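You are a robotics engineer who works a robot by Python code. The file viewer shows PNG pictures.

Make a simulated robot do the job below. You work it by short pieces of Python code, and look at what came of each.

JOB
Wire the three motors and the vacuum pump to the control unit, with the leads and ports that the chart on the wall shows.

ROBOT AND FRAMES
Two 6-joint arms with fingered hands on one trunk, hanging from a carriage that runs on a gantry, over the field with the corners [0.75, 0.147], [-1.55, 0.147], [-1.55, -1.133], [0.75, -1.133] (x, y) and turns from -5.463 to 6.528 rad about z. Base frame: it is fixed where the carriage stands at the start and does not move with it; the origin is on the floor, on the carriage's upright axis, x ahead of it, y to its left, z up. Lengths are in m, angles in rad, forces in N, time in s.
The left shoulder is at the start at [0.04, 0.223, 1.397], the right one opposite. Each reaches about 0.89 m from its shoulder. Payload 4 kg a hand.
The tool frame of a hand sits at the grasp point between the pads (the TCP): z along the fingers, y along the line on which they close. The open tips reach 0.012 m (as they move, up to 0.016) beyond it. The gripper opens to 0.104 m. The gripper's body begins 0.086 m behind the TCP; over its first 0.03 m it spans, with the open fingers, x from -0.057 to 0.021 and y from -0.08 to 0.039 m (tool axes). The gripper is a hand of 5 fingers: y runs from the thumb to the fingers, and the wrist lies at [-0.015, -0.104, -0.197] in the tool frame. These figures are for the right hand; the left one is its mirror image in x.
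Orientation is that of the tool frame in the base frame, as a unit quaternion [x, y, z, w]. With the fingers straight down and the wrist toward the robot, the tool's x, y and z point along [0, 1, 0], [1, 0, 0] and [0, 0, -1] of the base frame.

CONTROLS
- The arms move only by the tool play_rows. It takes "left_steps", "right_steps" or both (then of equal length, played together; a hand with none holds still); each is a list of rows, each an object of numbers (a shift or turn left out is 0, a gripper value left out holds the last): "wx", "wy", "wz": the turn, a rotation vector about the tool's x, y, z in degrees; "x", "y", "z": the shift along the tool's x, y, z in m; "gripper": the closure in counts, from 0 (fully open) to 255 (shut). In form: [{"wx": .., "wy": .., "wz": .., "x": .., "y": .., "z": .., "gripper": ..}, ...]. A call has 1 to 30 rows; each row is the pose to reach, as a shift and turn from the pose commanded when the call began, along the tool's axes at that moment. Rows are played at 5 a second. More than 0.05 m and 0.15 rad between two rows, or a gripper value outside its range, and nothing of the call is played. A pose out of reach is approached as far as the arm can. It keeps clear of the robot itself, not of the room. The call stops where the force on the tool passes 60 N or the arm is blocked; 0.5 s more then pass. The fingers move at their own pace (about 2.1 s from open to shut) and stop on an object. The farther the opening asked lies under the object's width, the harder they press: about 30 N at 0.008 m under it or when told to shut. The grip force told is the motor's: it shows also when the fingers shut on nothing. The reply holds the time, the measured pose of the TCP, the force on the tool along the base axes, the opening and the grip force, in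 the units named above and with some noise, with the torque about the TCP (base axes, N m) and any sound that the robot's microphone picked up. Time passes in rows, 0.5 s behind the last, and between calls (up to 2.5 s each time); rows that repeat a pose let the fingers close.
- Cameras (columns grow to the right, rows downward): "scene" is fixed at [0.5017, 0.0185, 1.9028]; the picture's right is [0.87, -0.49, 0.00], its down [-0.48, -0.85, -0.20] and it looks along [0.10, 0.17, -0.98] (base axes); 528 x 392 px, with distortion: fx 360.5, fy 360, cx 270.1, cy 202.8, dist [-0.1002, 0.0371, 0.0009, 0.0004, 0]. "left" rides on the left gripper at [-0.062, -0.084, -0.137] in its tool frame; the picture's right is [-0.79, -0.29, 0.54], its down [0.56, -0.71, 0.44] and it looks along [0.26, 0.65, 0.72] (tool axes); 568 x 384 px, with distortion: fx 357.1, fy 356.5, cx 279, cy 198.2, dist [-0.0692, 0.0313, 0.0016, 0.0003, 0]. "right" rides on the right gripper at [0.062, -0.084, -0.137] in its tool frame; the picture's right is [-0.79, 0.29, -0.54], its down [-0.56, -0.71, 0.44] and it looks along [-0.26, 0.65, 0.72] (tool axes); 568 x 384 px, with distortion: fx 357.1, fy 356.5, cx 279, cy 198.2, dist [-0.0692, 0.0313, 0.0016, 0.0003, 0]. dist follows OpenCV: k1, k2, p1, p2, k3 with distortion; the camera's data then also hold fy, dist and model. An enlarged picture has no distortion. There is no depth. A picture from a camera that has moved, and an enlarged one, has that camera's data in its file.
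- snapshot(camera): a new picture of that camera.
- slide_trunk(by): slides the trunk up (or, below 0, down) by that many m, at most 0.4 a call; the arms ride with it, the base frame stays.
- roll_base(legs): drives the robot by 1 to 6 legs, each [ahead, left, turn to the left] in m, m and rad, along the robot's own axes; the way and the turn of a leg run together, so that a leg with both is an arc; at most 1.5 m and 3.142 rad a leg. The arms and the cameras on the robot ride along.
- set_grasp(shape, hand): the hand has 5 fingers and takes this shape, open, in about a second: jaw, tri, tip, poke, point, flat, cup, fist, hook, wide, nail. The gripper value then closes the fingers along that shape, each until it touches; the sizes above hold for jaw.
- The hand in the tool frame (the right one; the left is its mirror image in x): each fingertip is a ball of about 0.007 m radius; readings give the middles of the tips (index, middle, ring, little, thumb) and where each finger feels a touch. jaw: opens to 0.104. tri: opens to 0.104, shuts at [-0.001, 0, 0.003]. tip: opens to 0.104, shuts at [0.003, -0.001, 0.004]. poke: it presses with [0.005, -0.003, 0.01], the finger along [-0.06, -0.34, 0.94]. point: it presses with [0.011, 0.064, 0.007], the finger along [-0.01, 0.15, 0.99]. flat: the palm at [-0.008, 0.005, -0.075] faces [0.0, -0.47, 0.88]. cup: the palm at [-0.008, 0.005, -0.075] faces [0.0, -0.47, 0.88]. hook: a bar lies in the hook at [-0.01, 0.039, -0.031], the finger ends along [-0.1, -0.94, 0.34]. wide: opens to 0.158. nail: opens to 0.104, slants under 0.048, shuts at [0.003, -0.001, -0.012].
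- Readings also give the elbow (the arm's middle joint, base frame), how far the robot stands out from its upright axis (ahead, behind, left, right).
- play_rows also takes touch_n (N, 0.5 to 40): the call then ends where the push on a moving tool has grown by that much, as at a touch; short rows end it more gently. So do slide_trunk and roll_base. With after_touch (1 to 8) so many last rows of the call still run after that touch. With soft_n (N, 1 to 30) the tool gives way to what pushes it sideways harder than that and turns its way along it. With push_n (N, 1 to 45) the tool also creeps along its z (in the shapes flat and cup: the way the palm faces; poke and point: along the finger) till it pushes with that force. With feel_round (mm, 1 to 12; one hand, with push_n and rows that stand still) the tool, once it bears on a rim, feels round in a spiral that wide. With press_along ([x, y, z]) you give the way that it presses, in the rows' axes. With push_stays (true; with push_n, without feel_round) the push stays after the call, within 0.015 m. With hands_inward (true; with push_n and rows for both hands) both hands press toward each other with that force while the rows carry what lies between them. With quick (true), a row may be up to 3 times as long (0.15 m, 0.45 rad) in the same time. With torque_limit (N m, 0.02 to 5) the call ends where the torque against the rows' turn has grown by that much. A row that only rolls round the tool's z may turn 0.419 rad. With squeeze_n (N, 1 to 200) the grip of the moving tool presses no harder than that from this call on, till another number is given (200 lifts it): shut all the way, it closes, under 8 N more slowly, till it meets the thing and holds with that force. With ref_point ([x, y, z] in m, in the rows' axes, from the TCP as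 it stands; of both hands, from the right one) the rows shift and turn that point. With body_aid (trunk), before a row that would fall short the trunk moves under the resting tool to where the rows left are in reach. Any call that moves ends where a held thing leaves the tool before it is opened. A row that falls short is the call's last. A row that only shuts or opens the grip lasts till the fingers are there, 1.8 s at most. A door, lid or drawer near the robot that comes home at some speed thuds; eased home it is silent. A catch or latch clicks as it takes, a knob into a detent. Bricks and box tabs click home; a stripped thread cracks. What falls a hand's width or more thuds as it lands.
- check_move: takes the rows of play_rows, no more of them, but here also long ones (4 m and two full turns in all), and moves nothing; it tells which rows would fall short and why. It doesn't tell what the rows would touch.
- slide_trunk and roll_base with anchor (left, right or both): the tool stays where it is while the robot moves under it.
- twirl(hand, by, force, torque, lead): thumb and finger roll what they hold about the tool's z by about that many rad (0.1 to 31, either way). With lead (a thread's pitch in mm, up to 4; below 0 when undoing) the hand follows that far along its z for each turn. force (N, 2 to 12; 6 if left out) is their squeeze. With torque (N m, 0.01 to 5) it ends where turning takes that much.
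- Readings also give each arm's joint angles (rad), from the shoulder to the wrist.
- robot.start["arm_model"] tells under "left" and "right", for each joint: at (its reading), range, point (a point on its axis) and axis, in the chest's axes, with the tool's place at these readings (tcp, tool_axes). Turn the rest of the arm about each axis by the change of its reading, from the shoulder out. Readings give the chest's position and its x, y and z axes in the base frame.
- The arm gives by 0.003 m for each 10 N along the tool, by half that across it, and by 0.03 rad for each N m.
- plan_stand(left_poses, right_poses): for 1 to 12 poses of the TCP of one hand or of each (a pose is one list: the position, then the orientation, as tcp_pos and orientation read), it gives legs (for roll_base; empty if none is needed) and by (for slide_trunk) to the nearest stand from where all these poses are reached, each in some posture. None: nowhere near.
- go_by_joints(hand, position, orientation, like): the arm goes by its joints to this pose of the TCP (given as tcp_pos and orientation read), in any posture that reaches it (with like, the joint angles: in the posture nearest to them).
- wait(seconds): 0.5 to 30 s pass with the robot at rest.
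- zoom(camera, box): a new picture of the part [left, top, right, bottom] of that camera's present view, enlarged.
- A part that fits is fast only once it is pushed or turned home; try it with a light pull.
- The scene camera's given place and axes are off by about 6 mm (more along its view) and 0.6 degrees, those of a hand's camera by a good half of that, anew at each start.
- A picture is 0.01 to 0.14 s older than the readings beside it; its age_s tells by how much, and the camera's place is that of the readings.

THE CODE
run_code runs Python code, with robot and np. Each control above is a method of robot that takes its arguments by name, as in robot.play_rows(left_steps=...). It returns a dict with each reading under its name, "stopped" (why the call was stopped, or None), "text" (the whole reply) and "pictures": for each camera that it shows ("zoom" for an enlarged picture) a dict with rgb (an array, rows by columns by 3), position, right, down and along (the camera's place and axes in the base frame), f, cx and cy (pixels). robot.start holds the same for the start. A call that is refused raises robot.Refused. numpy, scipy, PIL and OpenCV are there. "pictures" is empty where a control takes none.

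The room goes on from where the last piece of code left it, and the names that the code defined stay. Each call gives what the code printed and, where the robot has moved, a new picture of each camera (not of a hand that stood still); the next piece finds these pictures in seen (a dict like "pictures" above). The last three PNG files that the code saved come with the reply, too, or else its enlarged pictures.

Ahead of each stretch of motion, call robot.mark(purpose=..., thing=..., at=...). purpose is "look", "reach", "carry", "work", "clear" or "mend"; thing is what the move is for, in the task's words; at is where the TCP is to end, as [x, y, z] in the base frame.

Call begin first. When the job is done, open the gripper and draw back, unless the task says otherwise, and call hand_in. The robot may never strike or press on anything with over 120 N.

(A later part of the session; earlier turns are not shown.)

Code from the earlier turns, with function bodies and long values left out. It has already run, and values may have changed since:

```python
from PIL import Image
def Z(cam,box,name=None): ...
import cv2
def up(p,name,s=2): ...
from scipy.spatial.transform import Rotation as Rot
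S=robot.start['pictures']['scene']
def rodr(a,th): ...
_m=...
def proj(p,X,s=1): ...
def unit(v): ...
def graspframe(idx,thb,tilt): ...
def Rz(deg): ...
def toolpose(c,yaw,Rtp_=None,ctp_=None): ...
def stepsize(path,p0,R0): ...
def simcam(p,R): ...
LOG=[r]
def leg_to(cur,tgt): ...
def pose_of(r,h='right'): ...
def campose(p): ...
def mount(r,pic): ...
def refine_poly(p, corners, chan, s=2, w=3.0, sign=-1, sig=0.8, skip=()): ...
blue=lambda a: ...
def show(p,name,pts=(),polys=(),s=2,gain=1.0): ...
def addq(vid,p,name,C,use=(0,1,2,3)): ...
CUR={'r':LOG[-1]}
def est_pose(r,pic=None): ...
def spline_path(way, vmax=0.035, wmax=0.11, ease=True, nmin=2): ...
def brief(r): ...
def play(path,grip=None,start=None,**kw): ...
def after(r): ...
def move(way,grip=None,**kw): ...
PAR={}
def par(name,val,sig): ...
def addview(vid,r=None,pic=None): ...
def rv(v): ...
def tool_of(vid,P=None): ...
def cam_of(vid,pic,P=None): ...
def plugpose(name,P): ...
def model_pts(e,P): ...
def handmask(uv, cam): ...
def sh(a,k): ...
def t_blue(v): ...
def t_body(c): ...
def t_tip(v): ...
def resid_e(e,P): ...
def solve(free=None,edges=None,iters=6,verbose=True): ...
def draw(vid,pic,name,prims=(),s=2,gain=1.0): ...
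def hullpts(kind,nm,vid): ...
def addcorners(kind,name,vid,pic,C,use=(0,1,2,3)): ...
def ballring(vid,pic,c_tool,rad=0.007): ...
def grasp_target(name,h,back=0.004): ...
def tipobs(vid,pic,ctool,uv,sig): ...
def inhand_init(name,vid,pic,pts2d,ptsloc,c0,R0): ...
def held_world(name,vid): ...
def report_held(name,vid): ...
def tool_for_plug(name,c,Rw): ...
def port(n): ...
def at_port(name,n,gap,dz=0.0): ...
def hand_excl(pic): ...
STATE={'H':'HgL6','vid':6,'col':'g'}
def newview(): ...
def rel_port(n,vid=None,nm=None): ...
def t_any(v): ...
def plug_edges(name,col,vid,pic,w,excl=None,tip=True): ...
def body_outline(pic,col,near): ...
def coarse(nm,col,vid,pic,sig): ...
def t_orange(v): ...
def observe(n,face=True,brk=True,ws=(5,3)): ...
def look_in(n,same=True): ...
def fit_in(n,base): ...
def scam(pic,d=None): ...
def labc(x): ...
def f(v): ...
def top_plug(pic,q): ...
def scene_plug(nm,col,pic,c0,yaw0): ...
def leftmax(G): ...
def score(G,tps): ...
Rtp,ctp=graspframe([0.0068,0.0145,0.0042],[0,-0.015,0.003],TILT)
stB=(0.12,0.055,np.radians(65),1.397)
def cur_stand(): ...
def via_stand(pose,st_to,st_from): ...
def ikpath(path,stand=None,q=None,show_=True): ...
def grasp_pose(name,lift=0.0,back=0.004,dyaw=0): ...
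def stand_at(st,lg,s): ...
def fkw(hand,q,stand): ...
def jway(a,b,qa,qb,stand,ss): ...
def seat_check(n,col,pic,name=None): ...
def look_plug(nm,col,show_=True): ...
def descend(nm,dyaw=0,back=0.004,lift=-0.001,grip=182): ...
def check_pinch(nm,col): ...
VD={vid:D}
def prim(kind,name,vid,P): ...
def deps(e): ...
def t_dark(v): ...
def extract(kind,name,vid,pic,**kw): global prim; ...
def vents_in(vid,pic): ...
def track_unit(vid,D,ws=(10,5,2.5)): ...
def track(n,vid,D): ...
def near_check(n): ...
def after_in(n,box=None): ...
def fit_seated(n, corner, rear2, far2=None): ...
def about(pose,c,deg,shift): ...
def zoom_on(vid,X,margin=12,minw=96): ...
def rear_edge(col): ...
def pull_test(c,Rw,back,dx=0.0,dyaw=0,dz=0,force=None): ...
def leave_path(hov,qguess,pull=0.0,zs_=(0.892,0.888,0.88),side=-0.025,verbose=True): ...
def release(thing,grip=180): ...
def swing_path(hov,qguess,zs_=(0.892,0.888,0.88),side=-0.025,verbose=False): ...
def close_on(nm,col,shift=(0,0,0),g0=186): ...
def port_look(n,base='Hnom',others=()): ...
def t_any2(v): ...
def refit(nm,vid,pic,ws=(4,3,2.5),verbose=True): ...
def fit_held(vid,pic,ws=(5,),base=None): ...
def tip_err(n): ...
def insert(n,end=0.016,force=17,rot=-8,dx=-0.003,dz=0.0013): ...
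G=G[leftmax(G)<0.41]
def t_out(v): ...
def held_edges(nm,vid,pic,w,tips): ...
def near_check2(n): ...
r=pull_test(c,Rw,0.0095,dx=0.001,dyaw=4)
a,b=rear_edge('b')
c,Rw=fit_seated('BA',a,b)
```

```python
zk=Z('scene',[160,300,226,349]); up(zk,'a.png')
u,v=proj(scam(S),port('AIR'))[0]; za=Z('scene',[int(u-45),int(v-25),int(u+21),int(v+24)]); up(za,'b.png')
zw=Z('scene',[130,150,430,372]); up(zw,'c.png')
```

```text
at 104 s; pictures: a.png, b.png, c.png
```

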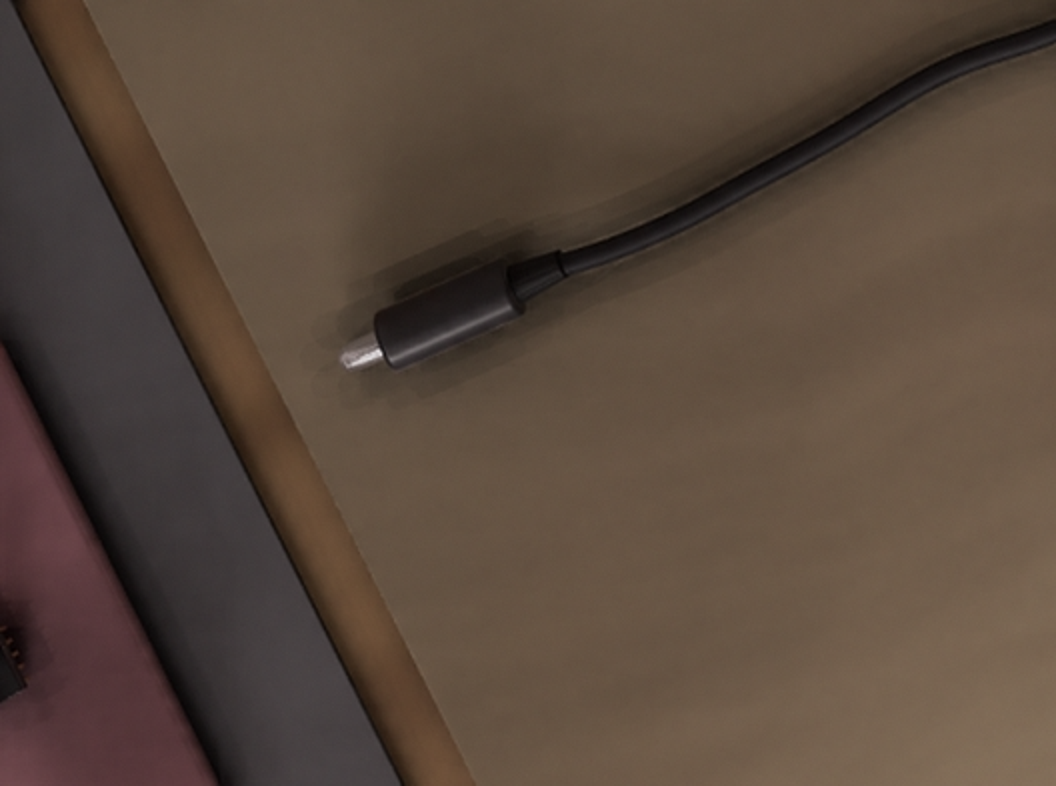

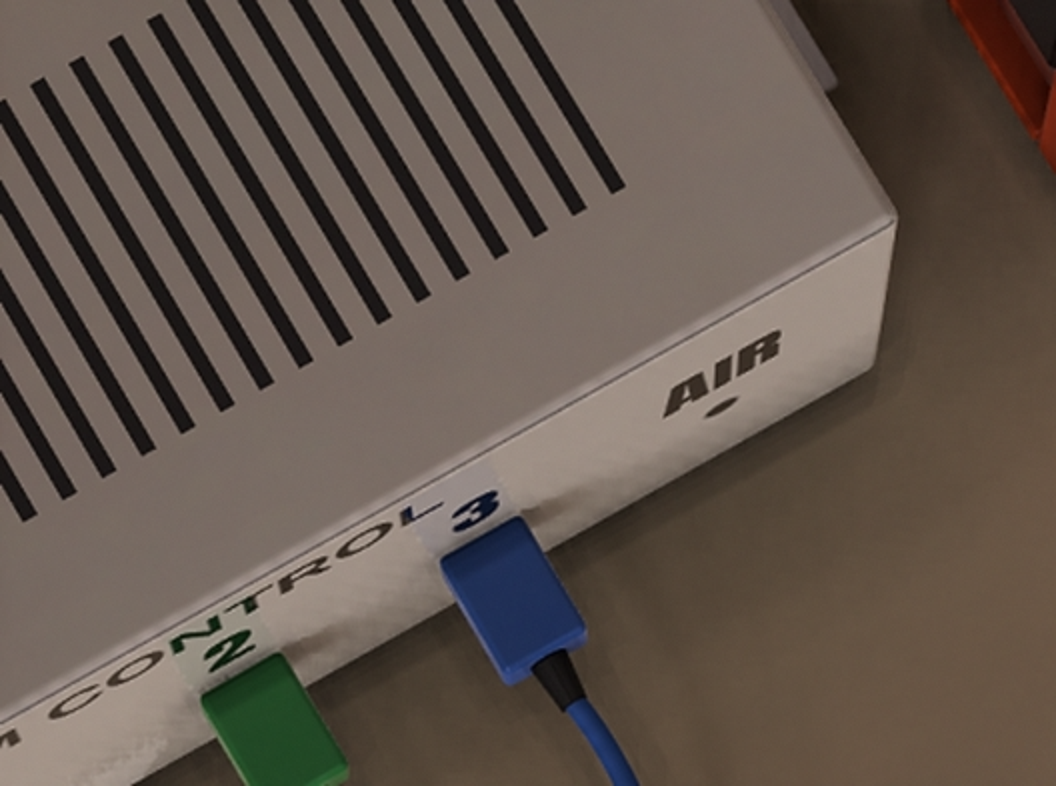

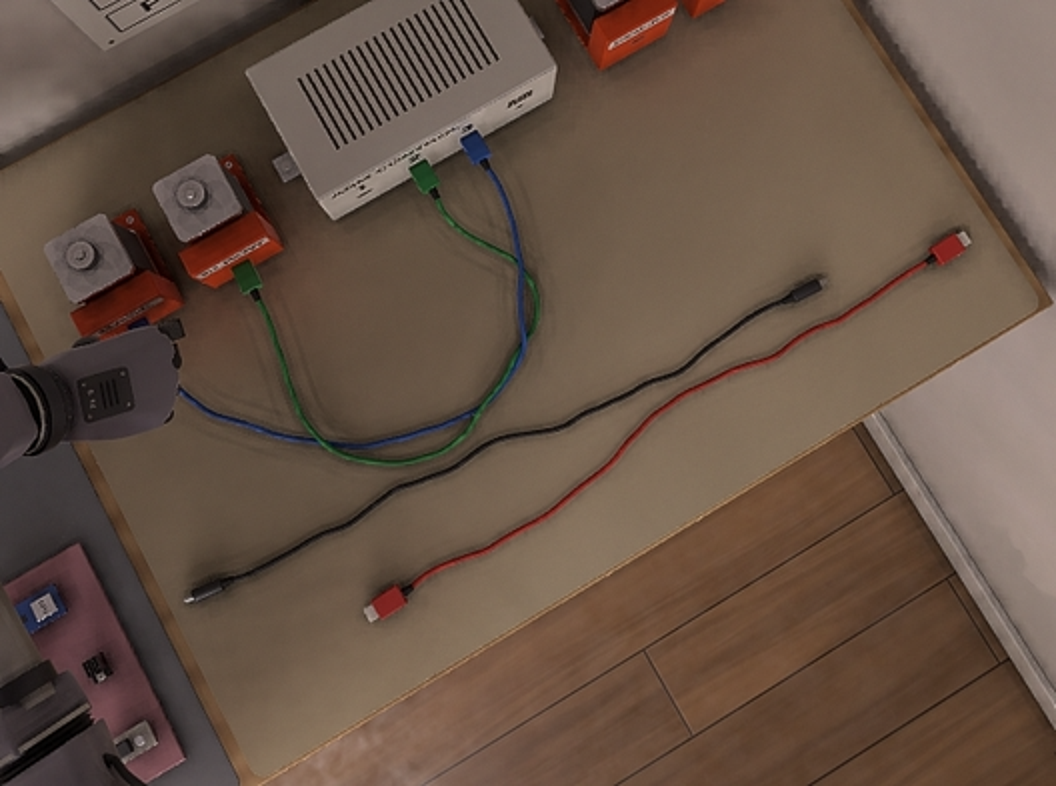

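```python
print(CUR['r']['text'])
for r_ in LOG:
    tc=r_.get('right_touch')
    print(r_.get('time',r_.get('t')),np.round(r_['right_ft_force'],1),[r_[k] for k in r_ if 'right' in k and ('width' in k or 'opening' in k or 'finger_force' in k or 'grip' in k)],r_['right_fingertips'][0],r_['right_fingertips'][4],[t for t in (tc or []) if t])
```

```text
clock: 104.2
left_tcp_pos: [-0.0818, -0.0365, 1.1592]
left_orientation: [0.293, 0.6, -0.052, 0.743]
left_ft_force: [0.0, -0.6, 0.3]
left_moment: [0.03, 0.03, 0.04]
left_width: 0.1038
left_finger_force: 0.1
left_shape: jaw
left_fingertips: [[-0.0106, 0.058, 0.0029], [0.01, 0.0583, 0.0045], [0.0307, 0.0591, -0.0005], [0.0549, 0.0553, -0.0186], [0.0002, -0.059, 0.0021]]
left_joint angles: [-0.529, 0.052, 0.0, 2.382, 1.901, -1.4, -0.003]
left_elbow: [-0.3066, -0.3428, 1.088]
right_tcp_pos: [0.279, 0.2251, 0.8672]
right_orientation: [0.803, 0.585, 0.073, -0.092]
right_ft_force: [0.0, 1.7, -3.1]
right_moment: [-0.05, -0.01, 0.13]
right_width: 0.0176
right_finger_force: 19.6
right_shape: tip
right_fingertips: [[0.0069, 0.0118, 0.0031], [-0.0101, -0.0025, -0.0578], [-0.0273, -0.0042, -0.0661], [-0.0425, -0.0067, -0.0704], [0.0014, -0.0137, 0.0019]]
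right_touch: [[0.0062, 0.0085, 0.0023], -, -, -, [0.0025, -0.0086, 0.0015]]
right_joint angles: [0.082, -0.024, 0.0, 1.484, -0.644, -1.593, 2.007]
right_elbow: [0.14, -0.1143, 1.0573]
right joints allow a turn about the tool's z of: [0.873, -4.363]
trunk travel left (down, up): [-0.65, 0.15]
robot x, y, heading: [-0.0694, -0.2203, 1.619]
stands out: [0.505, 0.168, 0.29, 0.416]
chest position: [-0.0708, -0.2249, 1.3964]
chest axes: [[-0.0516, 0.9987, 0.0002], [-0.9987, -0.0516, 0.0002], [0.0002, -0.0002, 1.0]]
None [-1.  -0.9  0.3] [0.0367, 0.0] [0.0079, 0.024, 0.0038] [-0.0004, -0.0253, 0.0025] []
None [ 0.  -0.4  0. ] [0.0372, 0.2] [0.0079, 0.024, 0.0038] [0.0002, -0.0261, 0.0026] []
None [-0.6 -0.5 -0.3] [0.0318, 0.0] [0.0074, 0.0219, 0.0044] [-0.0006, -0.0236, 0.0028] []
None [0.1 0.5 0. ] [0.0292, 0.1] [0.0072, 0.0207, 0.0042] [0.0, -0.0216, 0.0025] []
None [ 0.1 -1.1  1.6] [0.0292, 0.0] [0.0072, 0.0207, 0.0042] [0.0, -0.0216, 0.0025] [[-0.0066, -0.024, 0.0108]]
None [0.4 0.  0.7] [0.0168, 29.1] [0.0068, 0.0108, 0.0013] [-0.004, -0.0137, 0.0008] [[0.0051, 0.0082, 0.0016], [-0.002, -0.0089, 0.0011]]
None [-0.1  0.4  0.9] [0.0165, 29.9] [0.0077, 0.0118, 0.0016] [0.0012, -0.0146, 0.002] [[0.0057, 0.0082, 0.002], [0.0018, -0.0106, 0.002]]
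None [0.7 0.1 0.2] [0.0165, 30.2] [0.0065, 0.0111, 0.0018] [0.0005, -0.0134, 0.0013] [[0.0059, 0.008, 0.0016], [0.001, -0.0087, 0.0023]]
None [ 0.3  0.7 -0.2] [0.0165, 30.4] [0.0065, 0.0111, 0.0018] [0.0005, -0.0134, 0.0013] [[0.0059, 0.0081, 0.0016], [0.0006, -0.0093, 0.0021]]
None [-0.6 -4.9  2.5] [0.0165, 29.4] [0.0065, 0.0111, 0.0018] [-0.0012, -0.0133, 0.0009] [[0.0052, 0.008, 0.0021], [0.0, -0.0094, 0.0022]]
None [ 0.4 -9.7  2.5] [0.0168, 29.5] [0.0069, 0.0119, 0.0024] [0.0, -0.0139, 0.0011] [[0.0062, 0.0082, 0.0018], [0.0005, -0.0087, 0.0029]]
None [-0.6  2.5 -2.6] [0.0168, 29.5] [0.008, 0.0116, 0.0024] [0.0027, -0.014, 0.0019] [[0.0059, 0.0079, 0.0026], [0.002, -0.0102, 0.0022]]
None [-0.2  0.1  0.1] [0.0304, 0.1] [0.0074, 0.0218, 0.0039] [0.0001, -0.0242, 0.0031] []
None [0.  0.2 0.1] [0.0304, 0.1] [0.0074, 0.0218, 0.0039] [0.0001, -0.0242, 0.0031] []
None [-1.3 -0.8  3.2] [0.0297, 0.1] [0.0074, 0.0218, 0.0039] [-0.0007, -0.022, 0.0027] [[-0.0055, -0.0234, 0.0111]]
None [1.4 0.1 2.6] [0.01, 29.7] [0.0059, 0.0104, 0.0037] [-0.009, -0.0098, 0.0013] [[0.0033, 0.0076, 0.0032], [-0.0058, -0.007, 0.0019]]
None [-0.2 -0.2 -1.1] [0.0115, 13.7] [0.0059, 0.0104, 0.0037] [-0.0017, -0.0147, 0.003] [[0.0057, 0.0074, 0.0039], [0.0007, -0.01, 0.0029]]
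None [-0.3  0.6 -0.4] [0.0115, 12.9] [0.0059, 0.0104, 0.0037] [-0.0017, -0.0147, 0.003] [[0.006, 0.0069, 0.0044], [0.0007, -0.0097, 0.0027]]
None [  3.9 -11.    1. ] [0.0092, 30.2] [0.0067, 0.0115, 0.0037] [-0.0038, -0.0116, 0.002] [[0.0054, 0.0097, 0.0041], [-0.0021, -0.0073, 0.0019]]
None [-0.1 -8.2  0. ] [0.0093, 30.6] [0.0067, 0.0115, 0.0037] [-0.0023, -0.0117, 0.0019] [[0.0056, 0.0085, 0.0037], [-0.0003, -0.0077, 0.0025]]
None [ -0.5 -14.8   1.3] [0.0098, 29.5] [0.007, 0.0129, 0.0043] [-0.0009, -0.0122, 0.0024] [[0.0061, 0.0092, 0.0046], [-0.0007, -0.0081, 0.003]]
None [-2.   0.5  1.1] [0.0103, 30.3] [0.0073, 0.0118, 0.0043] [0.0024, -0.0128, 0.003] [[0.0063, 0.0085, 0.0044], [0.0028, -0.009, 0.003]]
None [-3.8  3.1  0.1] [0.0104, 29.8] [0.0064, 0.0121, 0.0042] [0.0019, -0.0137, 0.002] [[0.006, 0.0075, 0.003], [0.0027, -0.0093, 0.0022]]
None [-0.2  0.3  0.1] [0.0302, 0.0] [0.0068, 0.0219, 0.0039] [0.0004, -0.0223, 0.003] []
None [0.1 0.4 0.3] [0.0288, 0.1] [0.006, 0.021, 0.0038] [0.0011, -0.0224, 0.003] []
None [-0.4  0.1  0.7] [0.0288, 0.0] [0.006, 0.021, 0.0038] [0.0011, -0.0224, 0.003] [[-0.0048, -0.0247, 0.0111]]
None [ 0.7 -0.1  5.4] [0.006, 29.4] [0.0058, 0.0076, 0.0038] [-0.009, -0.014, 0.0014] [[0.0039, 0.0045, 0.0037], [-0.0073, -0.0108, 0.0031]]
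None [ 0.  -1.   0.1] [0.007, 13.6] [0.0057, 0.008, 0.0049] [-0.0007, -0.0181, 0.0032] [[0.0045, 0.0041, 0.0046], [0.0011, -0.0129, 0.0025]]
None [ 0.1 -0.7 -0.6] [0.0074, 13.3] [0.0057, 0.008, 0.0049] [-0.0007, -0.0181, 0.0032] [[0.0052, 0.0037, 0.004], [0.0017, -0.0133, 0.0027]]
None [-0.5 -0.4  0.3] [0.0074, 13.5] [0.0057, 0.008, 0.0049] [-0.0007, -0.0181, 0.0032] [[0.0049, 0.0044, 0.0041], [0.0004, -0.0123, 0.0035]]
None [  3.8 -13.6   1.2] [0.0066, 30.0] [0.0064, 0.0115, 0.0047] [-0.0049, -0.0113, 0.0007] [[0.0043, 0.0093, 0.0047], [-0.0033, -0.0062, 0.0018]]
None [ 5.4 -7.6  0.5] [0.0073, 29.7] [0.007, 0.0128, 0.0048] [-0.0077, -0.0064, -0.0005] [[0.0047, 0.0113, 0.005], [-0.0059, -0.0022, -0.0004]]
None [ 0.2 -5.9  1.2] [0.0267, 0.1] [0.0069, 0.0199, 0.0045] [-0.0012, -0.0214, 0.0034] [[0.0065, -0.0325, -0.0156]]
None [ 0.  -0.4  0.5] [0.0262, 0.0] [0.0066, 0.0192, 0.0038] [0.0, -0.0213, 0.0033] []
None [1.2 2.1 0.5] [0.0173, 19.9] [0.0071, 0.0121, 0.0028] [-0.0002, -0.0141, 0.0016] [[0.0047, 0.0083, 0.0029], [0.0012, -0.0091, 0.0018]]
None [  1.9 -11.8   1.6] [0.0168, 20.3] [0.0072, 0.0126, 0.0022] [-0.0022, -0.0128, 0.0015] [[0.0059, 0.0084, 0.0024], [0.0003, -0.0074, 0.0019]]
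None [ 0.1  1.9 -1.4] [0.0161, 20.1] [0.0075, 0.0121, 0.003] [0.0011, -0.0128, 0.0018] [[0.006, 0.0082, 0.0027], [0.002, -0.0094, 0.0023]]
None [ 0.1  0.8 -1.5] [0.029, 0.1] [0.0069, 0.0207, 0.0041] [-0.0001, -0.0229, 0.0032] []
None [-1.  -0.5 -0.1] [0.029, 0.0] [0.0069, 0.0207, 0.0041] [-0.0001, -0.0229, 0.0032] []
None [ 0.3 -0.2 -0.4] [0.029, 0.1] [0.0069, 0.0207, 0.0041] [-0.0001, -0.0229, 0.0032] []
None [0.5 0.  1.8] [0.0289, 0.1] [0.0069, 0.0207, 0.0041] [-0.0001, -0.0229, 0.0032] [[-0.006, -0.0253, 0.0112]]
None [ 0.1 -1.  -0.5] [0.0174, 20.3] [0.0076, 0.0117, 0.0027] [-0.0022, -0.0123, 0.0005] [[0.0045, 0.0088, 0.0025], [-0.0006, -0.0092, 0.0018]]
None [-0.5  0.6  0.3] [0.0178, 20.1] [0.0076, 0.0117, 0.0027] [0.0015, -0.014, 0.0025] [[0.0053, 0.0077, 0.0026], [0.0011, -0.0092, 0.0017]]
None [ 0.2 -0.4 -0.5] [0.0178, 19.6] [0.0076, 0.0117, 0.0027] [-0.0018, -0.0144, 0.0021] [[0.0051, 0.0076, 0.0032], [0.0011, -0.0096, 0.0018]]
None [-0.1  0.6 -0.6] [0.0177, 19.6] [0.0076, 0.0117, 0.0027] [-0.0018, -0.0144, 0.0021] [[0.0051, 0.0074, 0.0037], [0.001, -0.009, 0.0023]]
None [  0.4 -10.2   1.7] [0.0174, 19.7] [0.0069, 0.0134, 0.0032] [-0.0021, -0.0128, 0.001] [[0.0046, 0.0086, 0.0031], [0.0002, -0.0075, 0.0023]]
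None [ 0.   1.7 -3.1] [0.0176, 19.6] [0.0069, 0.0118, 0.0031] [0.0014, -0.0137, 0.0019] [[0.0062, 0.0085, 0.0023], [0.0025, -0.0086, 0.0015]]
at 104 s; pictures: none, as the robot has not moved
```

```python
def topview(pic,z=0.823,x0=0.1,x1=1.02,y0=-0.18,y1=0.32,s=1000,grid=True):
    cam=scam(pic); xs=np.arange(x0,x1,1/s); ys=np.arange(y1,y0,-1/s); XX,YY=np.meshgrid(xs,ys)
    uv=proj(cam,np.c_[XX.ravel(),YY.ravel(),np.full(XX.size,z)]).reshape(*XX.shape,2).astype(np.float32)
    im=cv2.remap(pic['rgb'],uv[...,0],uv[...,1],cv2.INTER_CUBIC); im=np.clip(im*1.35,0,255).astype(np.uint8)
    if grid:
        for x in np.arange(np.ceil(x0*10)/10,x1,0.1):
            for y in np.arange(np.ceil(y0*10)/10,y1,0.1):
                u,v=int((x-x0)*s),int((y1-y)*s); cv2.drawMarker(im,(u,v),(255,255,0),cv2.MARKER_CROSS,6,1)
                if abs(y-np.ceil(y0*10)/10)<1e-6: cv2.putText(im,'%.1f'%x,(u-10,v+16),0,0.4,(255,255,0))
                if abs(x-np.ceil(x0*10)/10)<1e-6: cv2.putText(im,'%.1f'%y,(u+5,v-3),0,0.4,(255,255,0))
    return im
print([(i,r_['clock'],'scene' in r_['pictures']) for i,r_ in enumerate(LOG)])
pics=[S]+[LOG[i]['pictures']['scene'] for i in (13,24,27,29,37) if 'scene' in LOG[i]['pictures']]
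ims=[topview(p_,s=750) for p_ in pics]
while len(ims)%2: ims.append(ims[-1]*0)
Image.fromarray(np.vstack([np.hstack(ims[i:i+2]) for i in range(0,len(ims),2)])).save('a.png')
zw=Z('scene',[130,100,470,372]); Image.fromarray(topview(zw,s=1400)).save('b.png')
```

```text
[(0, 5.4, False), (1, 9.7, False), (2, 11.2, False), (3, 13.1, False), (4, 15.8, False), (5, 17.0, False), (6, 21.3, False), (7, 22.7, False), (8, 23.9, False), (9, 26.8, False), (10, 29.0, False), (11, 30.9, False), (12, 35.2, False), (13, 37.8, False), (14, 39.4, False), (15, 40.9, False), (16, 45.4, False), (17, 46.9, False), (18, 50.1, False), (19, 51.1, False), (20, 53.0, False), (21, 54.7, False), (22, 55.5, False), (23, 58.2, False), (24, 61.5, False), (25, 62.9, False), (26, 64.7, False), (27, 68.7, False), (28, 70.2, False), (29, 71.3, False), (30, 74.5, False), (31, 76.8, False), (32, 78.9, False), (33, 79.9, False), (34, 81.5, False), (35, 83.9, False), (36, 85.5, False), (37, 87.8, False), (38, 90.3, False), (39, 92.0, False), (40, 93.1, False), (41, 94.4, False), (42, 97.5, False), (43, 98.9, False), (44, 100.0, False), (45, 102.7, False), (46, 104.2, False)]
at 104 s; pictures: a.png, b.png
```

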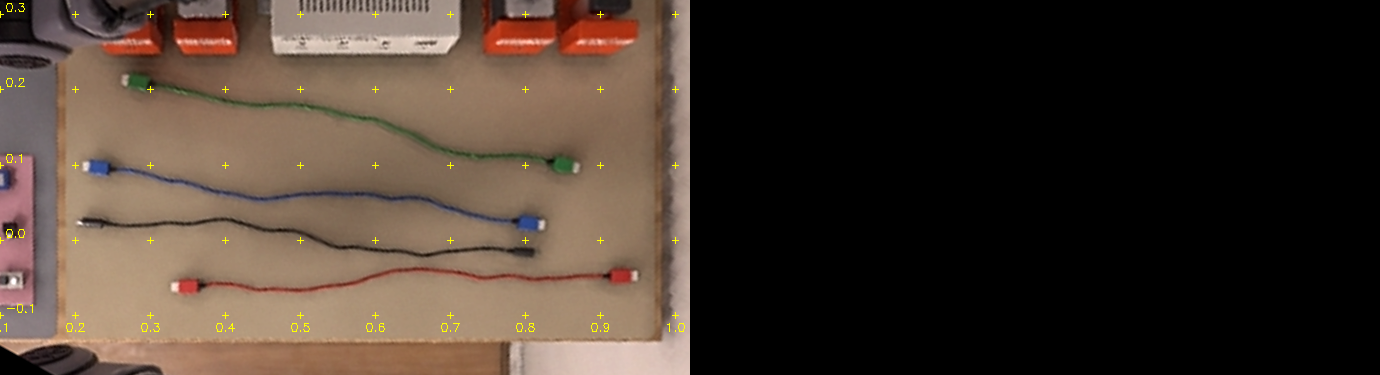

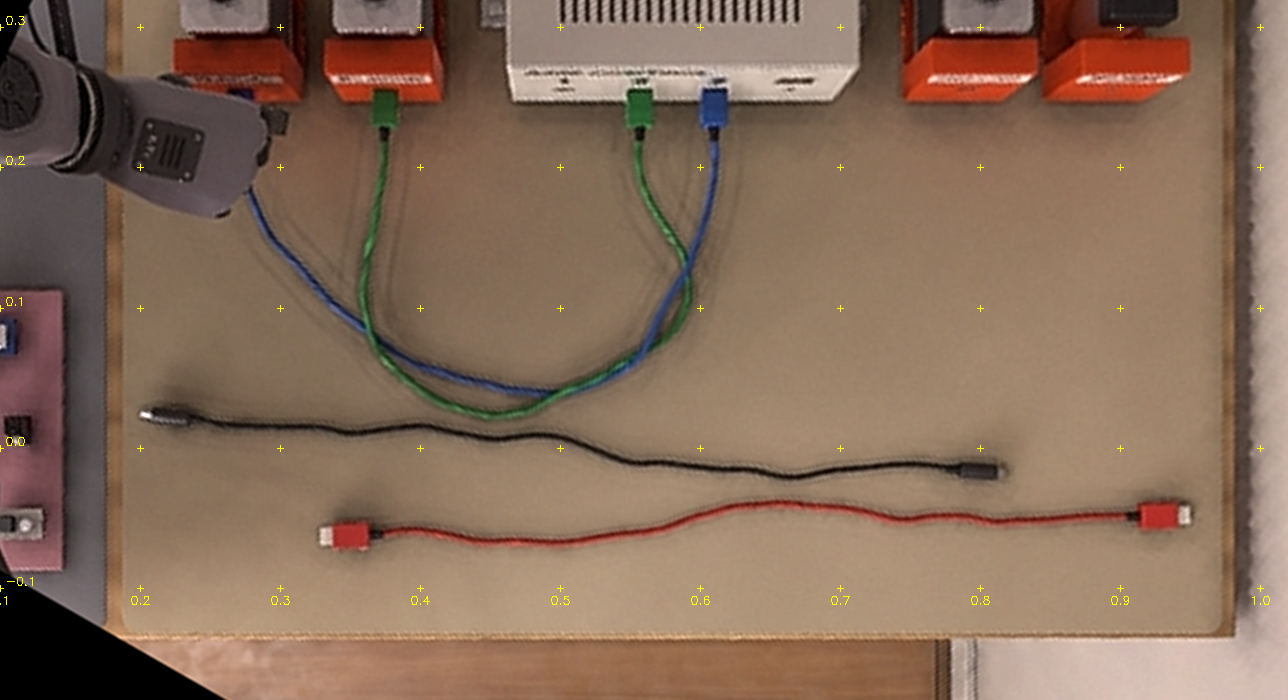

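```python
for k in PAR:
    if k.startswith('T'): print(k,PAR[k][:2].round(4),np.degrees(PAR[k][2]).round(1))
for i,r_ in enumerate(LOG): print(i,r_['right_tcp_pos'],round(np.degrees(np.arctan2(*(Rot.from_quat(r_['right_orientation']).as_matrix()@Rtp[:,0])[1::-1]))),r_['right_finger_force'])
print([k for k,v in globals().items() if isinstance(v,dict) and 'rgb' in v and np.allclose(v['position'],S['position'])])
```

```text
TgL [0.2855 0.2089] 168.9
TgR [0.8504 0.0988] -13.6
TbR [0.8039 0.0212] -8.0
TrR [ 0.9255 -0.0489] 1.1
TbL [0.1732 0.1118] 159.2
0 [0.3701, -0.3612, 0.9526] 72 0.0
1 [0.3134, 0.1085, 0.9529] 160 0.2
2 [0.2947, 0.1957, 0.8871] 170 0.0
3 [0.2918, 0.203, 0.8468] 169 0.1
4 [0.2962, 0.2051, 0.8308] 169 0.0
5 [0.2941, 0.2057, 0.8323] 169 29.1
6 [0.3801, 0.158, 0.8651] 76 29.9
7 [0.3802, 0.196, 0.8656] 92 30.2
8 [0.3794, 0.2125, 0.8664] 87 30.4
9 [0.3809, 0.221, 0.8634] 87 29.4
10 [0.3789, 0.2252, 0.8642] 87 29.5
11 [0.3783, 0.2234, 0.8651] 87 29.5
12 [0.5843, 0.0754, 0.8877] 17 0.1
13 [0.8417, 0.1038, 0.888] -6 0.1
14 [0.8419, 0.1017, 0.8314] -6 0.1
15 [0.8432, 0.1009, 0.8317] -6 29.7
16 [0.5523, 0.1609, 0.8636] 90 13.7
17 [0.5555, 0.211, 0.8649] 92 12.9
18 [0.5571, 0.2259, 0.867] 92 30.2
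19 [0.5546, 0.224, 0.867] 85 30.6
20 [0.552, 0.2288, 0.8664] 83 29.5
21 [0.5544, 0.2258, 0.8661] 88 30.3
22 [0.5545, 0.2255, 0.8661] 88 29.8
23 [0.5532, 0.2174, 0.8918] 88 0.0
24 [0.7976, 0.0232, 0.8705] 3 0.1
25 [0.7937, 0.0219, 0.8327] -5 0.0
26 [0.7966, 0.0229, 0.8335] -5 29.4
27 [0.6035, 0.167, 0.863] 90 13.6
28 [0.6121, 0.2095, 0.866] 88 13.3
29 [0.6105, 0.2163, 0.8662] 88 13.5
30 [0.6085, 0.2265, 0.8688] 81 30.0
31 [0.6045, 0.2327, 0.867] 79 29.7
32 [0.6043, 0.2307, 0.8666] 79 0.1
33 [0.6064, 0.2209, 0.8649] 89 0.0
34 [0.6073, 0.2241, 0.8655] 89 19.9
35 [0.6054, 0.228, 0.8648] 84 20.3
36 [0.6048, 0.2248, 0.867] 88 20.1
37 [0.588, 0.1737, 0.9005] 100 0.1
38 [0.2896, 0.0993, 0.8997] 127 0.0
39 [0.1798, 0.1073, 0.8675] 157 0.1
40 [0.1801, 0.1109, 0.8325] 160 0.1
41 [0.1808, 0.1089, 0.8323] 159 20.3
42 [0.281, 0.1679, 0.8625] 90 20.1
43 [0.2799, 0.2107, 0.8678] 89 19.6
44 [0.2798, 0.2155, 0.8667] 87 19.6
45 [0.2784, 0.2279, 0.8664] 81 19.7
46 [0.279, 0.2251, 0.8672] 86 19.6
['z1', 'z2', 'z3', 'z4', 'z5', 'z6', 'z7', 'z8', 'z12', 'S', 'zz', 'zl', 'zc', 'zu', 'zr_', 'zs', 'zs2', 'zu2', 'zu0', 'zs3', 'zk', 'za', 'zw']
at 104 s; pictures: none, as the robot has not moved
```

```python
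from scipy.optimize import minimize
from scipy.interpolate import PchipInterpolator as PCH
def resamp(pts,n):
    pts=np.array(pts,float); s=np.r_[0,np.cumsum(np.linalg.norm(np.diff(pts,axis=0),axis=1))]
    d=PCH(s,pts)(np.linspace(0,s[-1],400)); s2=np.r_[0,np.cumsum(np.linalg.norm(np.diff(d,axis=0),axis=1))]
    return np.c_[[np.interp(np.linspace(0,s2[-1],n+1),s2,d[:,k]) for k in(0,1)]].T,s2[-1]/n
def rodsim(pts,way,ell=0.08,mp=0.3,free=0.08,n=28,steps=40,obst=None,restk=1.0):
    # pts from the held plug's centre to the free plug's centre; way: (x,y,yaw) of the held plug
    X,h=resamp(pts,n); th=np.unwrap(np.arctan2(*np.diff(X,axis=0).T[::-1])); k0=np.diff(th)*restk
    w=np.full(n+1,h); w[-1]+=mp/2; w[-2]+=mp/2; w*=np.clip((np.arange(n+1)*h-free*0.6)/(free*0.8),0,1)
    kb=np.full(n-1,ell**3/h); kb[-1]*=5
    W=np.array(way,float); W[:,2]=np.radians(W[:,2])+np.pi; W[:,2]+=2*np.pi*np.round((th[0]-W[0,2])/2/np.pi); W=np.vstack([np.r_[X[0],th[0]],W]); 
    s=np.r_[0,np.cumsum(np.linalg.norm(np.diff(W*[1,1,0.1],axis=0),axis=1)+1e-4)]; Wp=PCH(s,W)(np.linspace(0,s[-1],steps+1))[1:]; out=[X.copy()]
    for x0,y0,t0 in Wp:
        def E(t):
            t=np.r_[t0,t]; d=h*np.c_[np.cos(t),np.sin(t)]; P_=np.vstack([[x0,y0],[x0,y0]+np.cumsum(d,0)])
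            k=np.diff(t)-k0; dd=P_-X; nr=np.sqrt((dd**2).sum(1)+1e-8); e=0.5*(kb*k*k).sum()+(w*nr).sum(); gP=w[:,None]*dd/nr[:,None]
            pen=np.maximum(P_[:,0]-0.955,0); e+=100*(pen**2).sum(); gP[:,0]+=200*pen
            if obst is not None:
                eo,go=obst(P_); e+=eo; gP+=go
            Gc=np.cumsum(gP[::-1],0)[::-1][1:]; g=(Gc*np.c_[-d[:,1],d[:,0]]).sum(1); g[1:]+=kb*k; g[:-1]-=kb*k
            E.P=P_; return e*1e3,g[1:]*1e3
        r_=minimize(E,th[1:],jac=True,method='BFGS',options=dict(gtol=1e-4,maxiter=400)); E(r_.x); X=E.P; th=np.r_[t0,r_.x]; out.append(X.copy())
    return out
def endof(X): return X[-1].round(3),round(np.degrees(np.arctan2(*(X[-1]-X[-2])[::-1])))
gpts=[(0.285,0.209),(0.33,0.2),(0.42,0.18),(0.5,0.177),(0.6,0.158),(0.7,0.115),(0.8,0.107),(0.85,0.098)]
bpts=[(0.804,0.021),(0.76,0.028),(0.66,0.055),(0.54,0.062),(0.45,0.055),(0.33,0.08),(0.26,0.096),(0.228,0.097)]
for ell in(0.06,0.09,0.12,0.16):
    for mp in (0.1,0.3):
        a=rodsim(gpts,[(0.33,0.17,125),(0.38,0.16,80),(0.381,0.232,90)],ell,mp,steps=14)[-1]; b=rodsim(bpts,[(0.72,0.08,40),(0.605,0.172,90),(0.607,0.232,90)],ell,mp,steps=20)[-1]
        print(ell,mp,endof(a),a[:,1].min().round(3),endof(b),b[:,1].min().round(3))
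```

```text
0.06 0.1 (array([0.85 , 0.098]), -12) 0.098 (array([0.228, 0.097]), 179) 0.043
0.06 0.3 (array([0.85 , 0.098]), -12) 0.098 (array([0.228, 0.097]), 179) 0.043
0.09 0.1 (array([0.851, 0.098]), -12) 0.098 (array([0.224, 0.106]), 146) 0.015
0.09 0.3 (array([0.85 , 0.098]), -12) 0.098 (array([0.227, 0.102]), 157) 0.018
0.12 0.1 (array([0.86 , 0.095]), -15) 0.095 (array([0.162, 0.126]), 153) 0.016
0.12 0.3 (array([0.852, 0.098]), -12) 0.098 (array([0.22 , 0.108]), 136) -0.026
0.16 0.1 (array([0.875, 0.102]), 2) 0.076 (array([0.161, 0.126]), 153) 0.017
0.16 0.3 (array([0.868, 0.099]), 0) 0.074 (array([0.186, 0.117]), 148) -0.003
at 104 s; pictures: none, as the robot has not moved
```

```python
kpts=[(0.222,0.023),(0.27,0.016),(0.35,0.012),(0.4,0.016),(0.46,0.008),(0.5,0.008),(0.55,-0.01),(0.62,-0.016),(0.665,-0.02),(0.74,-0.012),(0.798,-0.017)]
rpts=[(0.352,-0.062),(0.39,-0.058),(0.48,-0.068),(0.56,-0.06),(0.65,-0.039),(0.75,-0.05),(0.82,-0.052),(0.9255,-0.0489)]
base_im=topview(zw,s=720)
def plot(sims,im=None,s=720,x0=0.1,y1=0.32):
    im=base_im.copy() if im is None else im
    for o,col in sims:
        for j,X in enumerate(o):
            if j==len(o)-1 or j%5==0:
                uv=np.c_[(X[:,0]-x0)*s,(y1-X[:,1])*s].astype(np.int32); cv2.polylines(im,[uv],False,col,2 if j==len(o)-1 else 1,cv2.LINE_AA); cv2.circle(im,tuple(int(a) for a in uv[-1]),4,col,-1)
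    return im
opts={'kL straight':(kpts,[(0.42,0.09,135),(0.659,0.15,90),(0.659,0.232,90)]),
'kL high arc':(kpts,[(0.3,0.12,140),(0.5,0.17,110),(0.659,0.16,90),(0.659,0.232,90)]),
'kL front':(kpts,[(0.35,-0.07,180),(0.52,-0.04,140),(0.659,0.15,90),(0.659,0.232,90)]),
'kR':(kpts[::-1],[(0.87,0.05,45),(0.881,0.16,90),(0.881,0.232,90)]),
'rL':(rpts,[(0.42,0.05,135),(0.503,0.16,90),(0.503,0.232,90)]),
'rR':(rpts[::-1],[(0.86,0.05,45),(0.781,0.16,90),(0.781,0.232,90)])}
ims=[]
for k,(p_,w_) in opts.items():
    ss=[(rodsim(p_,w_,ell,mp,steps=20),col) for ell,mp,col in((0.1,0.1,(0,255,255)),(0.125,0.12,(255,255,255)))]
    print(k,[endof(o[-1]) for o,_ in ss]); im=plot(ss); cv2.putText(im,k,(10,20),0,0.6,(255,255,255),2); ims.append(im)
Image.fromarray(np.vstack([np.hstack(ims[i:i+2]) for i in range(0,len(ims),2)])).save('a.png')
```

```text
kL straight [(array([ 0.817, -0.009]), 46), (array([0.878, 0.005]), 45)]
kL high arc [(array([ 0.809, -0.01 ]), 11), (array([ 0.828, -0.003]), 35)]
kL front [(array([ 0.786, -0.035]), -138), (array([ 0.842, -0.048]), -154)]
kR [(array([0.389, 0.012]), 177), (array([0.399, 0.009]), 177)]
rL [(array([ 0.925, -0.049]), 4), (array([ 0.927, -0.049]), 4)]
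rR [(array([ 0.352, -0.062]), -173), (array([ 0.343, -0.065]), -168)]
at 104 s; pictures: a.png
```

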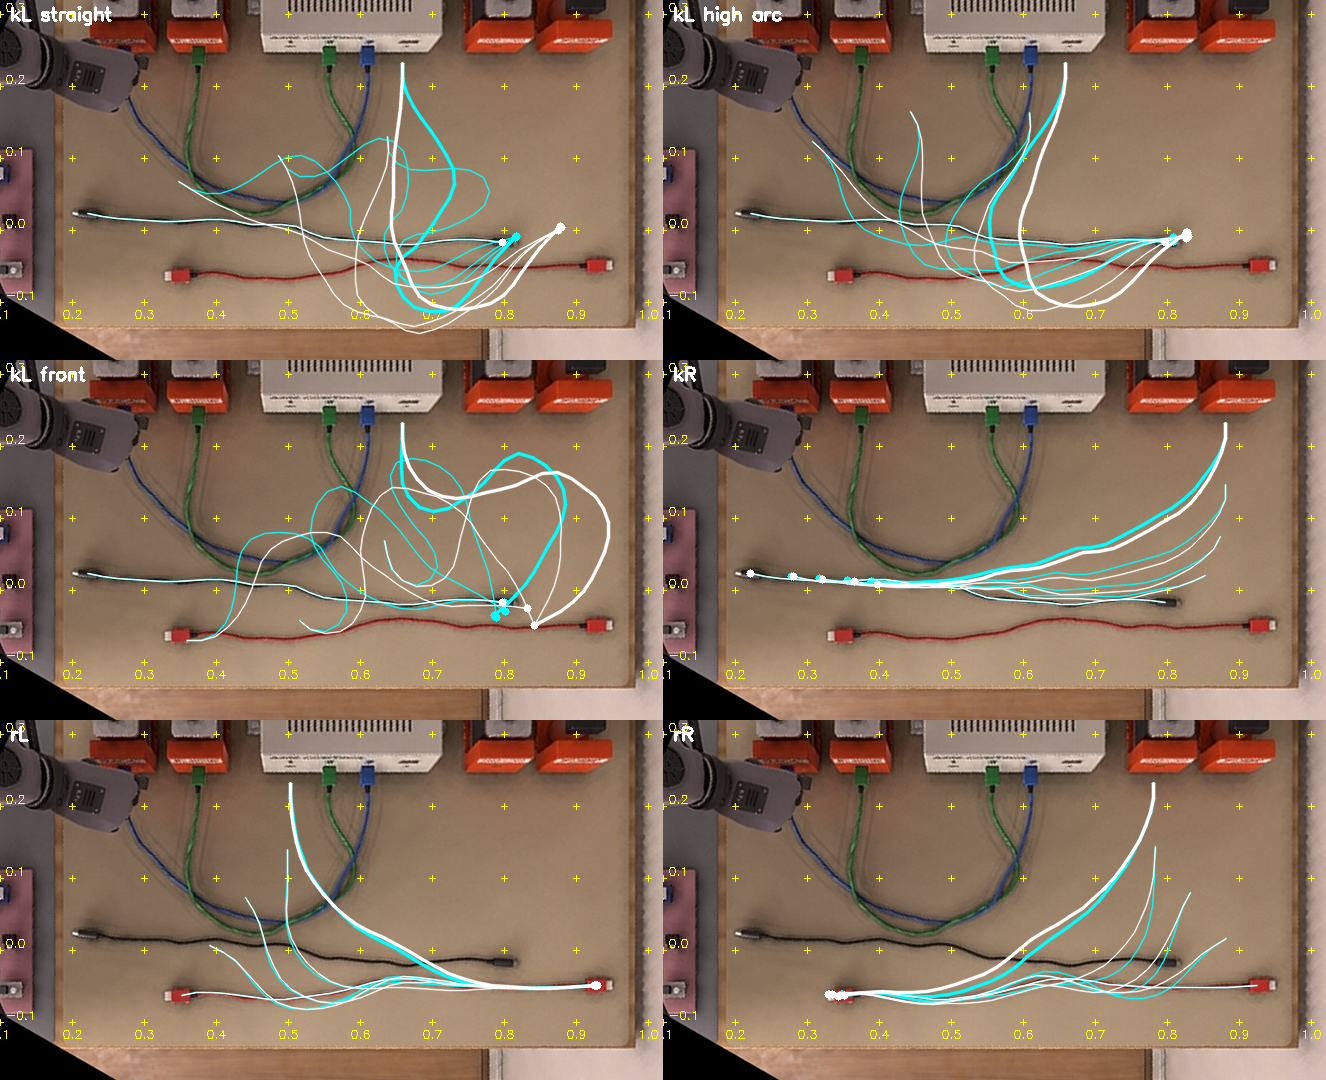

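```python
print(_m['right'][3]); print(G.shape if hasattr(G,'shape') else G, cur_stand(), stB)
```

```text
[[-1.1519  2.9671]
 [-0.4014  2.5656]
 [ 0.      0.    ]
 [ 0.0349  2.5133]
 [-2.8623  2.8623]
 [-2.0071  2.0071]
 [-3.002   3.002 ]]
(980, 4) (-0.0708, -0.2249, np.float64(1.6224175925085988), 1.3964) (0.12, 0.055, np.float64(1.1344640137963142), 1.397)
at 104 s; pictures: none, as the robot has not moved
```

```python
def mkG(xs,ys,hs,z=1.397): return np.array([(x,y,np.radians(h),z) for x in xs for y in ys for h in hs])
def tp_n(c,yaw,tilt=10,skew=0):
    p,R=toolpose(np.array(c),yaw+skew); ax=Rz(yaw)[:,1]; R=rodr(ax,np.radians(15-tilt))@R; return np.array(c)-R@np.array([0.003,-0.001,-0.012]),R
print(tp_n([0,0,0],0)[1][:,2],tp_n([0,0,0],0,15)[1][:,2])
tps=[tp_n([0.795,-0.017,0.829],-5),tp_n([0.795,-0.017,0.87],-5),tp_n(port('PU')+[0,-0.08,0],90),tp_n(port('PU')+[0,-0.015,0],90),tp_n(port('PU')+[0,-0.015,0],82),
     grasp_pose('TrR',0,0.0045,3),grasp_pose('TrR',0.04,0.0045,5),at_port('Hnom','SH',0.05),at_port('Hnom','SH',-0.012)]
G=mkG(np.arange(0.08,0.34,0.02),np.arange(-0.12,0.141,0.02),np.arange(30,72,4))
Sc,Qc=score(G,tps); lm=leftmax(G); tot=np.where(lm<0.42,Sc.min(0),-2)
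for i in np.argsort(-tot)[:12]: print(G[i,:2].round(2),round(np.degrees(G[i,2])),lm[i].round(3),Sc[:,i].round(2))
i=np.argmax(tot); print(Qc[:,i].round(2))
```

```text
[ 0.1645 -0.0396 -0.9856] [ 0.2498 -0.0396 -0.9675]
[0.2  0.04] 38 0.408 [0.25 0.12 0.39 0.31 0.29 0.17 0.36 0.25 0.17]
[0.18 0.04] 42 0.411 [0.24 0.11 0.48 0.35 0.31 0.11 0.33 0.36 0.27]
[0.22 0.  ] 38 0.368 [0.23 0.1  0.31 0.24 0.23 0.2  0.38 0.16 0.09]
[0.12 0.02] 66 0.377 [0.16 0.1  0.53 0.45 0.42 0.09 0.26 0.65 0.66]
[0.22 0.02] 38 0.388 [0.22 0.09 0.33 0.26 0.25 0.26 0.39 0.19 0.11]
[0.2  0.02] 38 0.388 [0.26 0.12 0.36 0.28 0.23 0.09 0.33 0.22 0.15]
[0.2 0. ] 42 0.371 [0.22 0.09 0.4  0.3  0.25 0.17 0.35 0.26 0.19]
[0.22 0.04] 38 0.408 [0.21 0.09 0.36 0.28 0.27 0.3  0.39 0.22 0.13]
[0.22 0.04] 34 0.403 [0.26 0.13 0.3  0.23 0.21 0.21 0.38 0.16 0.08]
[0.18 0.  ] 46 0.372 [0.22 0.08 0.46 0.3  0.26 0.11 0.33 0.36 0.28]
[ 0.22 -0.02] 38 0.348 [0.24 0.11 0.29 0.2  0.11 0.12 0.34 0.14 0.08]
[0.2  0.02] 42 0.391 [0.21 0.08 0.42 0.35 0.32 0.22 0.38 0.29 0.21]
[[ 0.38  0.06  0.    0.92 -0.43 -1.76  2.59]
 [ 0.35  0.07  0.    1.1  -0.44 -1.89  2.52]
 [ 0.42 -0.02  0.    0.97 -0.53 -0.91  1.18]
 [ 0.58 -0.09  0.    0.69 -0.68 -0.84  1.33]
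 [ 0.62 -0.11  0.    0.61 -0.76 -0.9   1.52]
 [ 0.68  0.19  0.    0.4  -0.49 -1.38  2.5 ]
 [ 0.57  0.2   0.    0.75 -0.46 -1.56  2.37]
 [ 0.13 -0.15  0.    1.43 -0.56 -1.01  1.12]
 [ 0.24 -0.23  0.    1.24 -0.68 -0.98  1.21]]
at 104 s; pictures: none, as the robot has not moved
```

```python
for tilt in(10,15):
  for z in(1.397,1.43):
    tps=[tp_n([0.795,-0.017,0.829],-5,tilt),tp_n([0.795,-0.017,0.862],-2,tilt),tp_n(port('PU')+[0,-0.08,0],90,tilt),tp_n(port('PU')+[0,-0.015,0],90,tilt),tp_n(port('PU')+[0,-0.015,0],82,tilt),
     grasp_pose('TrR',0,0.0045,3),grasp_pose('TrR',0.04,0.0045,5),at_port('Hnom','SH',0.05),at_port('Hnom','SH',-0.012)]
    G=mkG(np.arange(0.10,0.28,0.01),np.arange(-0.04,0.091,0.015),np.arange(34,72,4),z)
    Sc,Qc=score(G,tps); lm=leftmax(G); tot=np.where(lm<0.42,Sc.min(0),-2); print(tilt,z)
    for i in np.argsort(-tot)[:5]: print(G[i,:2].round(2),round(np.degrees(G[i,2])),lm[i].round(3),Sc[:,i].round(2))
```

```text
10 1.397
[0.2  0.05] 38 0.418 [0.24 0.16 0.4  0.32 0.3  0.2  0.37 0.27 0.18]
[0.2  0.03] 38 0.403 [0.25 0.16 0.38 0.3  0.29 0.16 0.35 0.25 0.16]
[0.21 0.03] 38 0.403 [0.23 0.14 0.37 0.29 0.28 0.23 0.39 0.23 0.15]
[0.21 0.05] 38 0.418 [0.23 0.14 0.39 0.31 0.29 0.26 0.41 0.25 0.16]
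[0.19 0.02] 42 0.391 [0.23 0.14 0.44 0.33 0.29 0.15 0.34 0.31 0.22]
10 1.43
[0.22 0.03] 42 0.406 [0.29 0.19 0.42 0.34 0.32 0.22 0.39 0.29 0.21]
[0.22 0.02] 42 0.391 [0.29 0.19 0.4  0.31 0.27 0.18 0.37 0.27 0.19]
[0.23 0.03] 42 0.406 [0.27 0.18 0.41 0.33 0.32 0.27 0.42 0.27 0.19]
[0.23 0.02] 42 0.391 [0.27 0.18 0.39 0.32 0.3  0.24 0.41 0.25 0.17]
[0.2  0.03] 46 0.407 [0.28 0.18 0.47 0.35 0.32 0.17 0.36 0.39 0.3 ]
15 1.397
[0.2  0.05] 38 0.418 [0.28 0.2  0.42 0.33 0.31 0.2  0.37 0.27 0.18]
[0.19 0.03] 42 0.406 [0.26 0.18 0.48 0.39 0.37 0.19 0.36 0.33 0.24]
[0.2 0. ] 42 0.376 [0.26 0.17 0.42 0.34 0.32 0.18 0.36 0.27 0.19]
[0.2  0.02] 42 0.391 [0.25 0.17 0.44 0.36 0.34 0.22 0.38 0.29 0.21]
[0.21 0.05] 38 0.418 [0.27 0.19 0.41 0.32 0.3  0.26 0.41 0.25 0.16]
15 1.43
[0.21 0.03] 46 0.407 [0.25 0.21 0.49 0.4  0.38 0.24 0.4  0.37 0.28]
[0.22 0.03] 42 0.406 [0.28 0.24 0.44 0.36 0.34 0.22 0.39 0.29 0.21]
[0.21 0.02] 46 0.392 [0.24 0.21 0.48 0.37 0.35 0.21 0.38 0.35 0.27]
[0.22 0.  ] 46 0.377 [0.23 0.2  0.46 0.36 0.34 0.23 0.4  0.31 0.23]
[0.22 0.02] 46 0.392 [0.24 0.2  0.48 0.39 0.37 0.27 0.41 0.33 0.25]
at 104 s; pictures: none, as the robot has not moved
```

```python
stC=(0.20,0.03,np.radians(42),1.397); st0=cur_stand(); lg=leg_to(st0,stC); print(lg)
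pre=toolpose(np.array([0.745,-0.01,0.90]),8)
pv=via_stand(pre,stC,st0); print(pv[0],np.degrees(np.arctan2(*(pv[1]@Rtp[:,0])[1::-1])))
p,R=CUR['pose']
way=[(p+[0,-0.001,0.011],R,0.011),(p+[0.001,-0.008,0.027],R,0.018),(pv[0],pv[1],0.03)]
path=[(p,R)]+spline_path([(p,R)]+way,wmax=0.12,ease=False); print(len(path),stepsize(path,p,R)); ikpath(path)
print(np.array([a for a,b in path]).round(3).T)
for s_ in np.linspace(0,1,9):
    st=stand_at(st0,lg,s_); h=via_stand(pv,st0,st); print(np.round(st[:2],3),round(np.degrees(st[2])),h[0].round(3),leftmax(np.array([st])).round(3))
```

```text
[0.35062618110615695, -0.157660376440324, -0.8893793066709804]
[0.3008 0.17   0.9026] 58.95768065851851
7 (np.float64(0.0177), 0.118)
ik: min margin 0.06 min sv 0.144 max err 0.0000 end q [ 0.08  0.01  0.    1.58 -0.62 -1.95  2.33]
[[0.279 0.279 0.28  0.283 0.287 0.293 0.301]
 [0.225 0.224 0.217 0.208 0.197 0.184 0.17 ]
 [0.867 0.878 0.894 0.898 0.901 0.902 0.903]]
[-0.071 -0.225] 93 [0.301 0.17  0.903] [0.122]
[-0.051 -0.181] 87 [0.362 0.17  0.903] [0.172]
[-0.026 -0.14 ] 80 [0.423 0.163 0.903] [0.216]
[ 0.003 -0.102] 74 [0.483 0.15  0.903] [0.251]
[ 0.036 -0.067] 67 [0.541 0.13  0.903] [0.287]
[ 0.073 -0.036] 61 [0.597 0.103 0.903] [0.328]
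[ 0.112 -0.009] 55 [0.649 0.071 0.903] [0.361]
[0.155 0.013] 48 [0.697 0.033 0.903] [0.385]
[0.2  0.03] 42 [ 0.741 -0.01   0.903] [0.401]
at 104 s; pictures: none, as the robot has not moved
```

```python
pre=toolpose(np.array([0.755,-0.012,0.886]),10); pv=via_stand(pre,stC,st0)
way=[(p+[0,-0.001,0.011],R,0.011),(p+[0.001,-0.010,0.023],R,0.016),(pv[0],pv[1],0.03)]
path=[(p,R)]+spline_path([(p,R)]+way,wmax=0.12,ease=False); print(len(path),stepsize(path,p,R)); ikpath(path); print(np.array([a for a,b in path]).round(3).T)
robot.mark(purpose="clear",thing="blue lead's plug in the BASE motor",at=pv[0].round(3).tolist())
r=play(path,180)
robot.mark(purpose="reach",thing="black lead's right plug",at=[0.795,-0.017,0.82])
r=robot.roll_base(legs=[leg_to(cur_stand(),stC)]); after(r); print(cur_stand(),np.degrees(cur_stand()[2]))
```

```text
7 (np.float64(0.0154), 0.1116)
ik: min margin 0.12 min sv 0.144 max err 0.0002 end q [ 0.08  0.02  0.    1.54 -0.6  -1.89  2.33]
[[0.279 0.279 0.28  0.283 0.289 0.298 0.309]
 [0.225 0.224 0.216 0.206 0.197 0.187 0.176]
 [0.867 0.877 0.89  0.89  0.89  0.89  0.889]]
t 107.0 stopped None tcp [0.3083, 0.1752, 0.8878] F [-0.6, 0.2, 0.7] M [0.02, -0.02, 0.03] w 0.0317 ff 0.2
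  tips [0.0074, 0.0226, 0.0036] [-0.0001, -0.024, 0.003] q [0.08, 0.021, 0.0, 1.539, -0.6, -1.89, 2.33] chest [-0.0707, -0.2251, 1.3964]
  > right joints allow a turn about the tool's z of: [0.175, -4.712]
t 110.0 stopped None tcp [0.748, -0.0121, 0.8888] F [0.1, -0.1, 0.8] M [-0.03, 0.0, 0.0] w 0.0317 ff 0.0
  tips [0.0074, 0.0226, 0.0036] [-0.0001, -0.024, 0.003] q [0.08, 0.021, 0.0, 1.539, -0.6, -1.888, 2.33] chest [0.2011, 0.0283, 1.398]
(0.2011, 0.0283, np.float64(0.7362342730610423), 1.398) 42.183116579279925
at 110 s; pictures: scene, right, left
```

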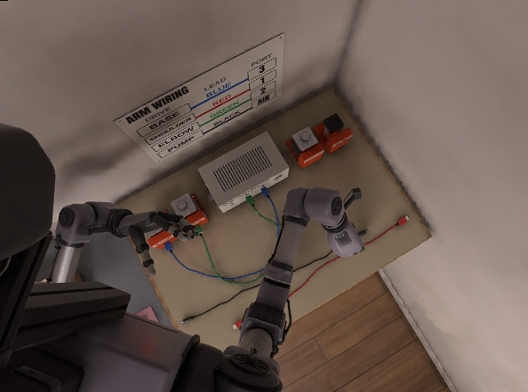

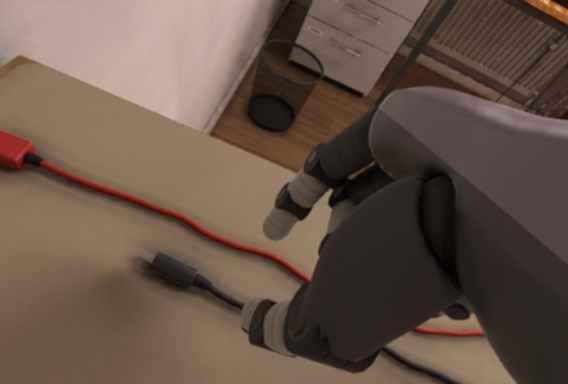

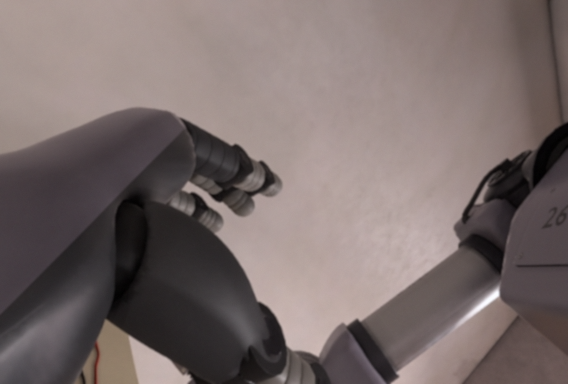

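```python
vid=newview(); D={}; VD[vid]=D; CUR['D']=D
D['g']=Z('right',[130,236,226,301]); up(D['g'],'a.png')
u,v=proj(scam(S),port('BA'))[0]; zs=Z('scene',[int(u-33),int(v-22),int(u+33),int(v+27)]); up(zs,'b.png')
zk2=Z('scene',[330,205,396,254]); up(zk2,'c.png'); print(vid,PAR.get('barrel'))
```

```text
42 None
at 110 s; pictures: a.png, b.png, c.png
```

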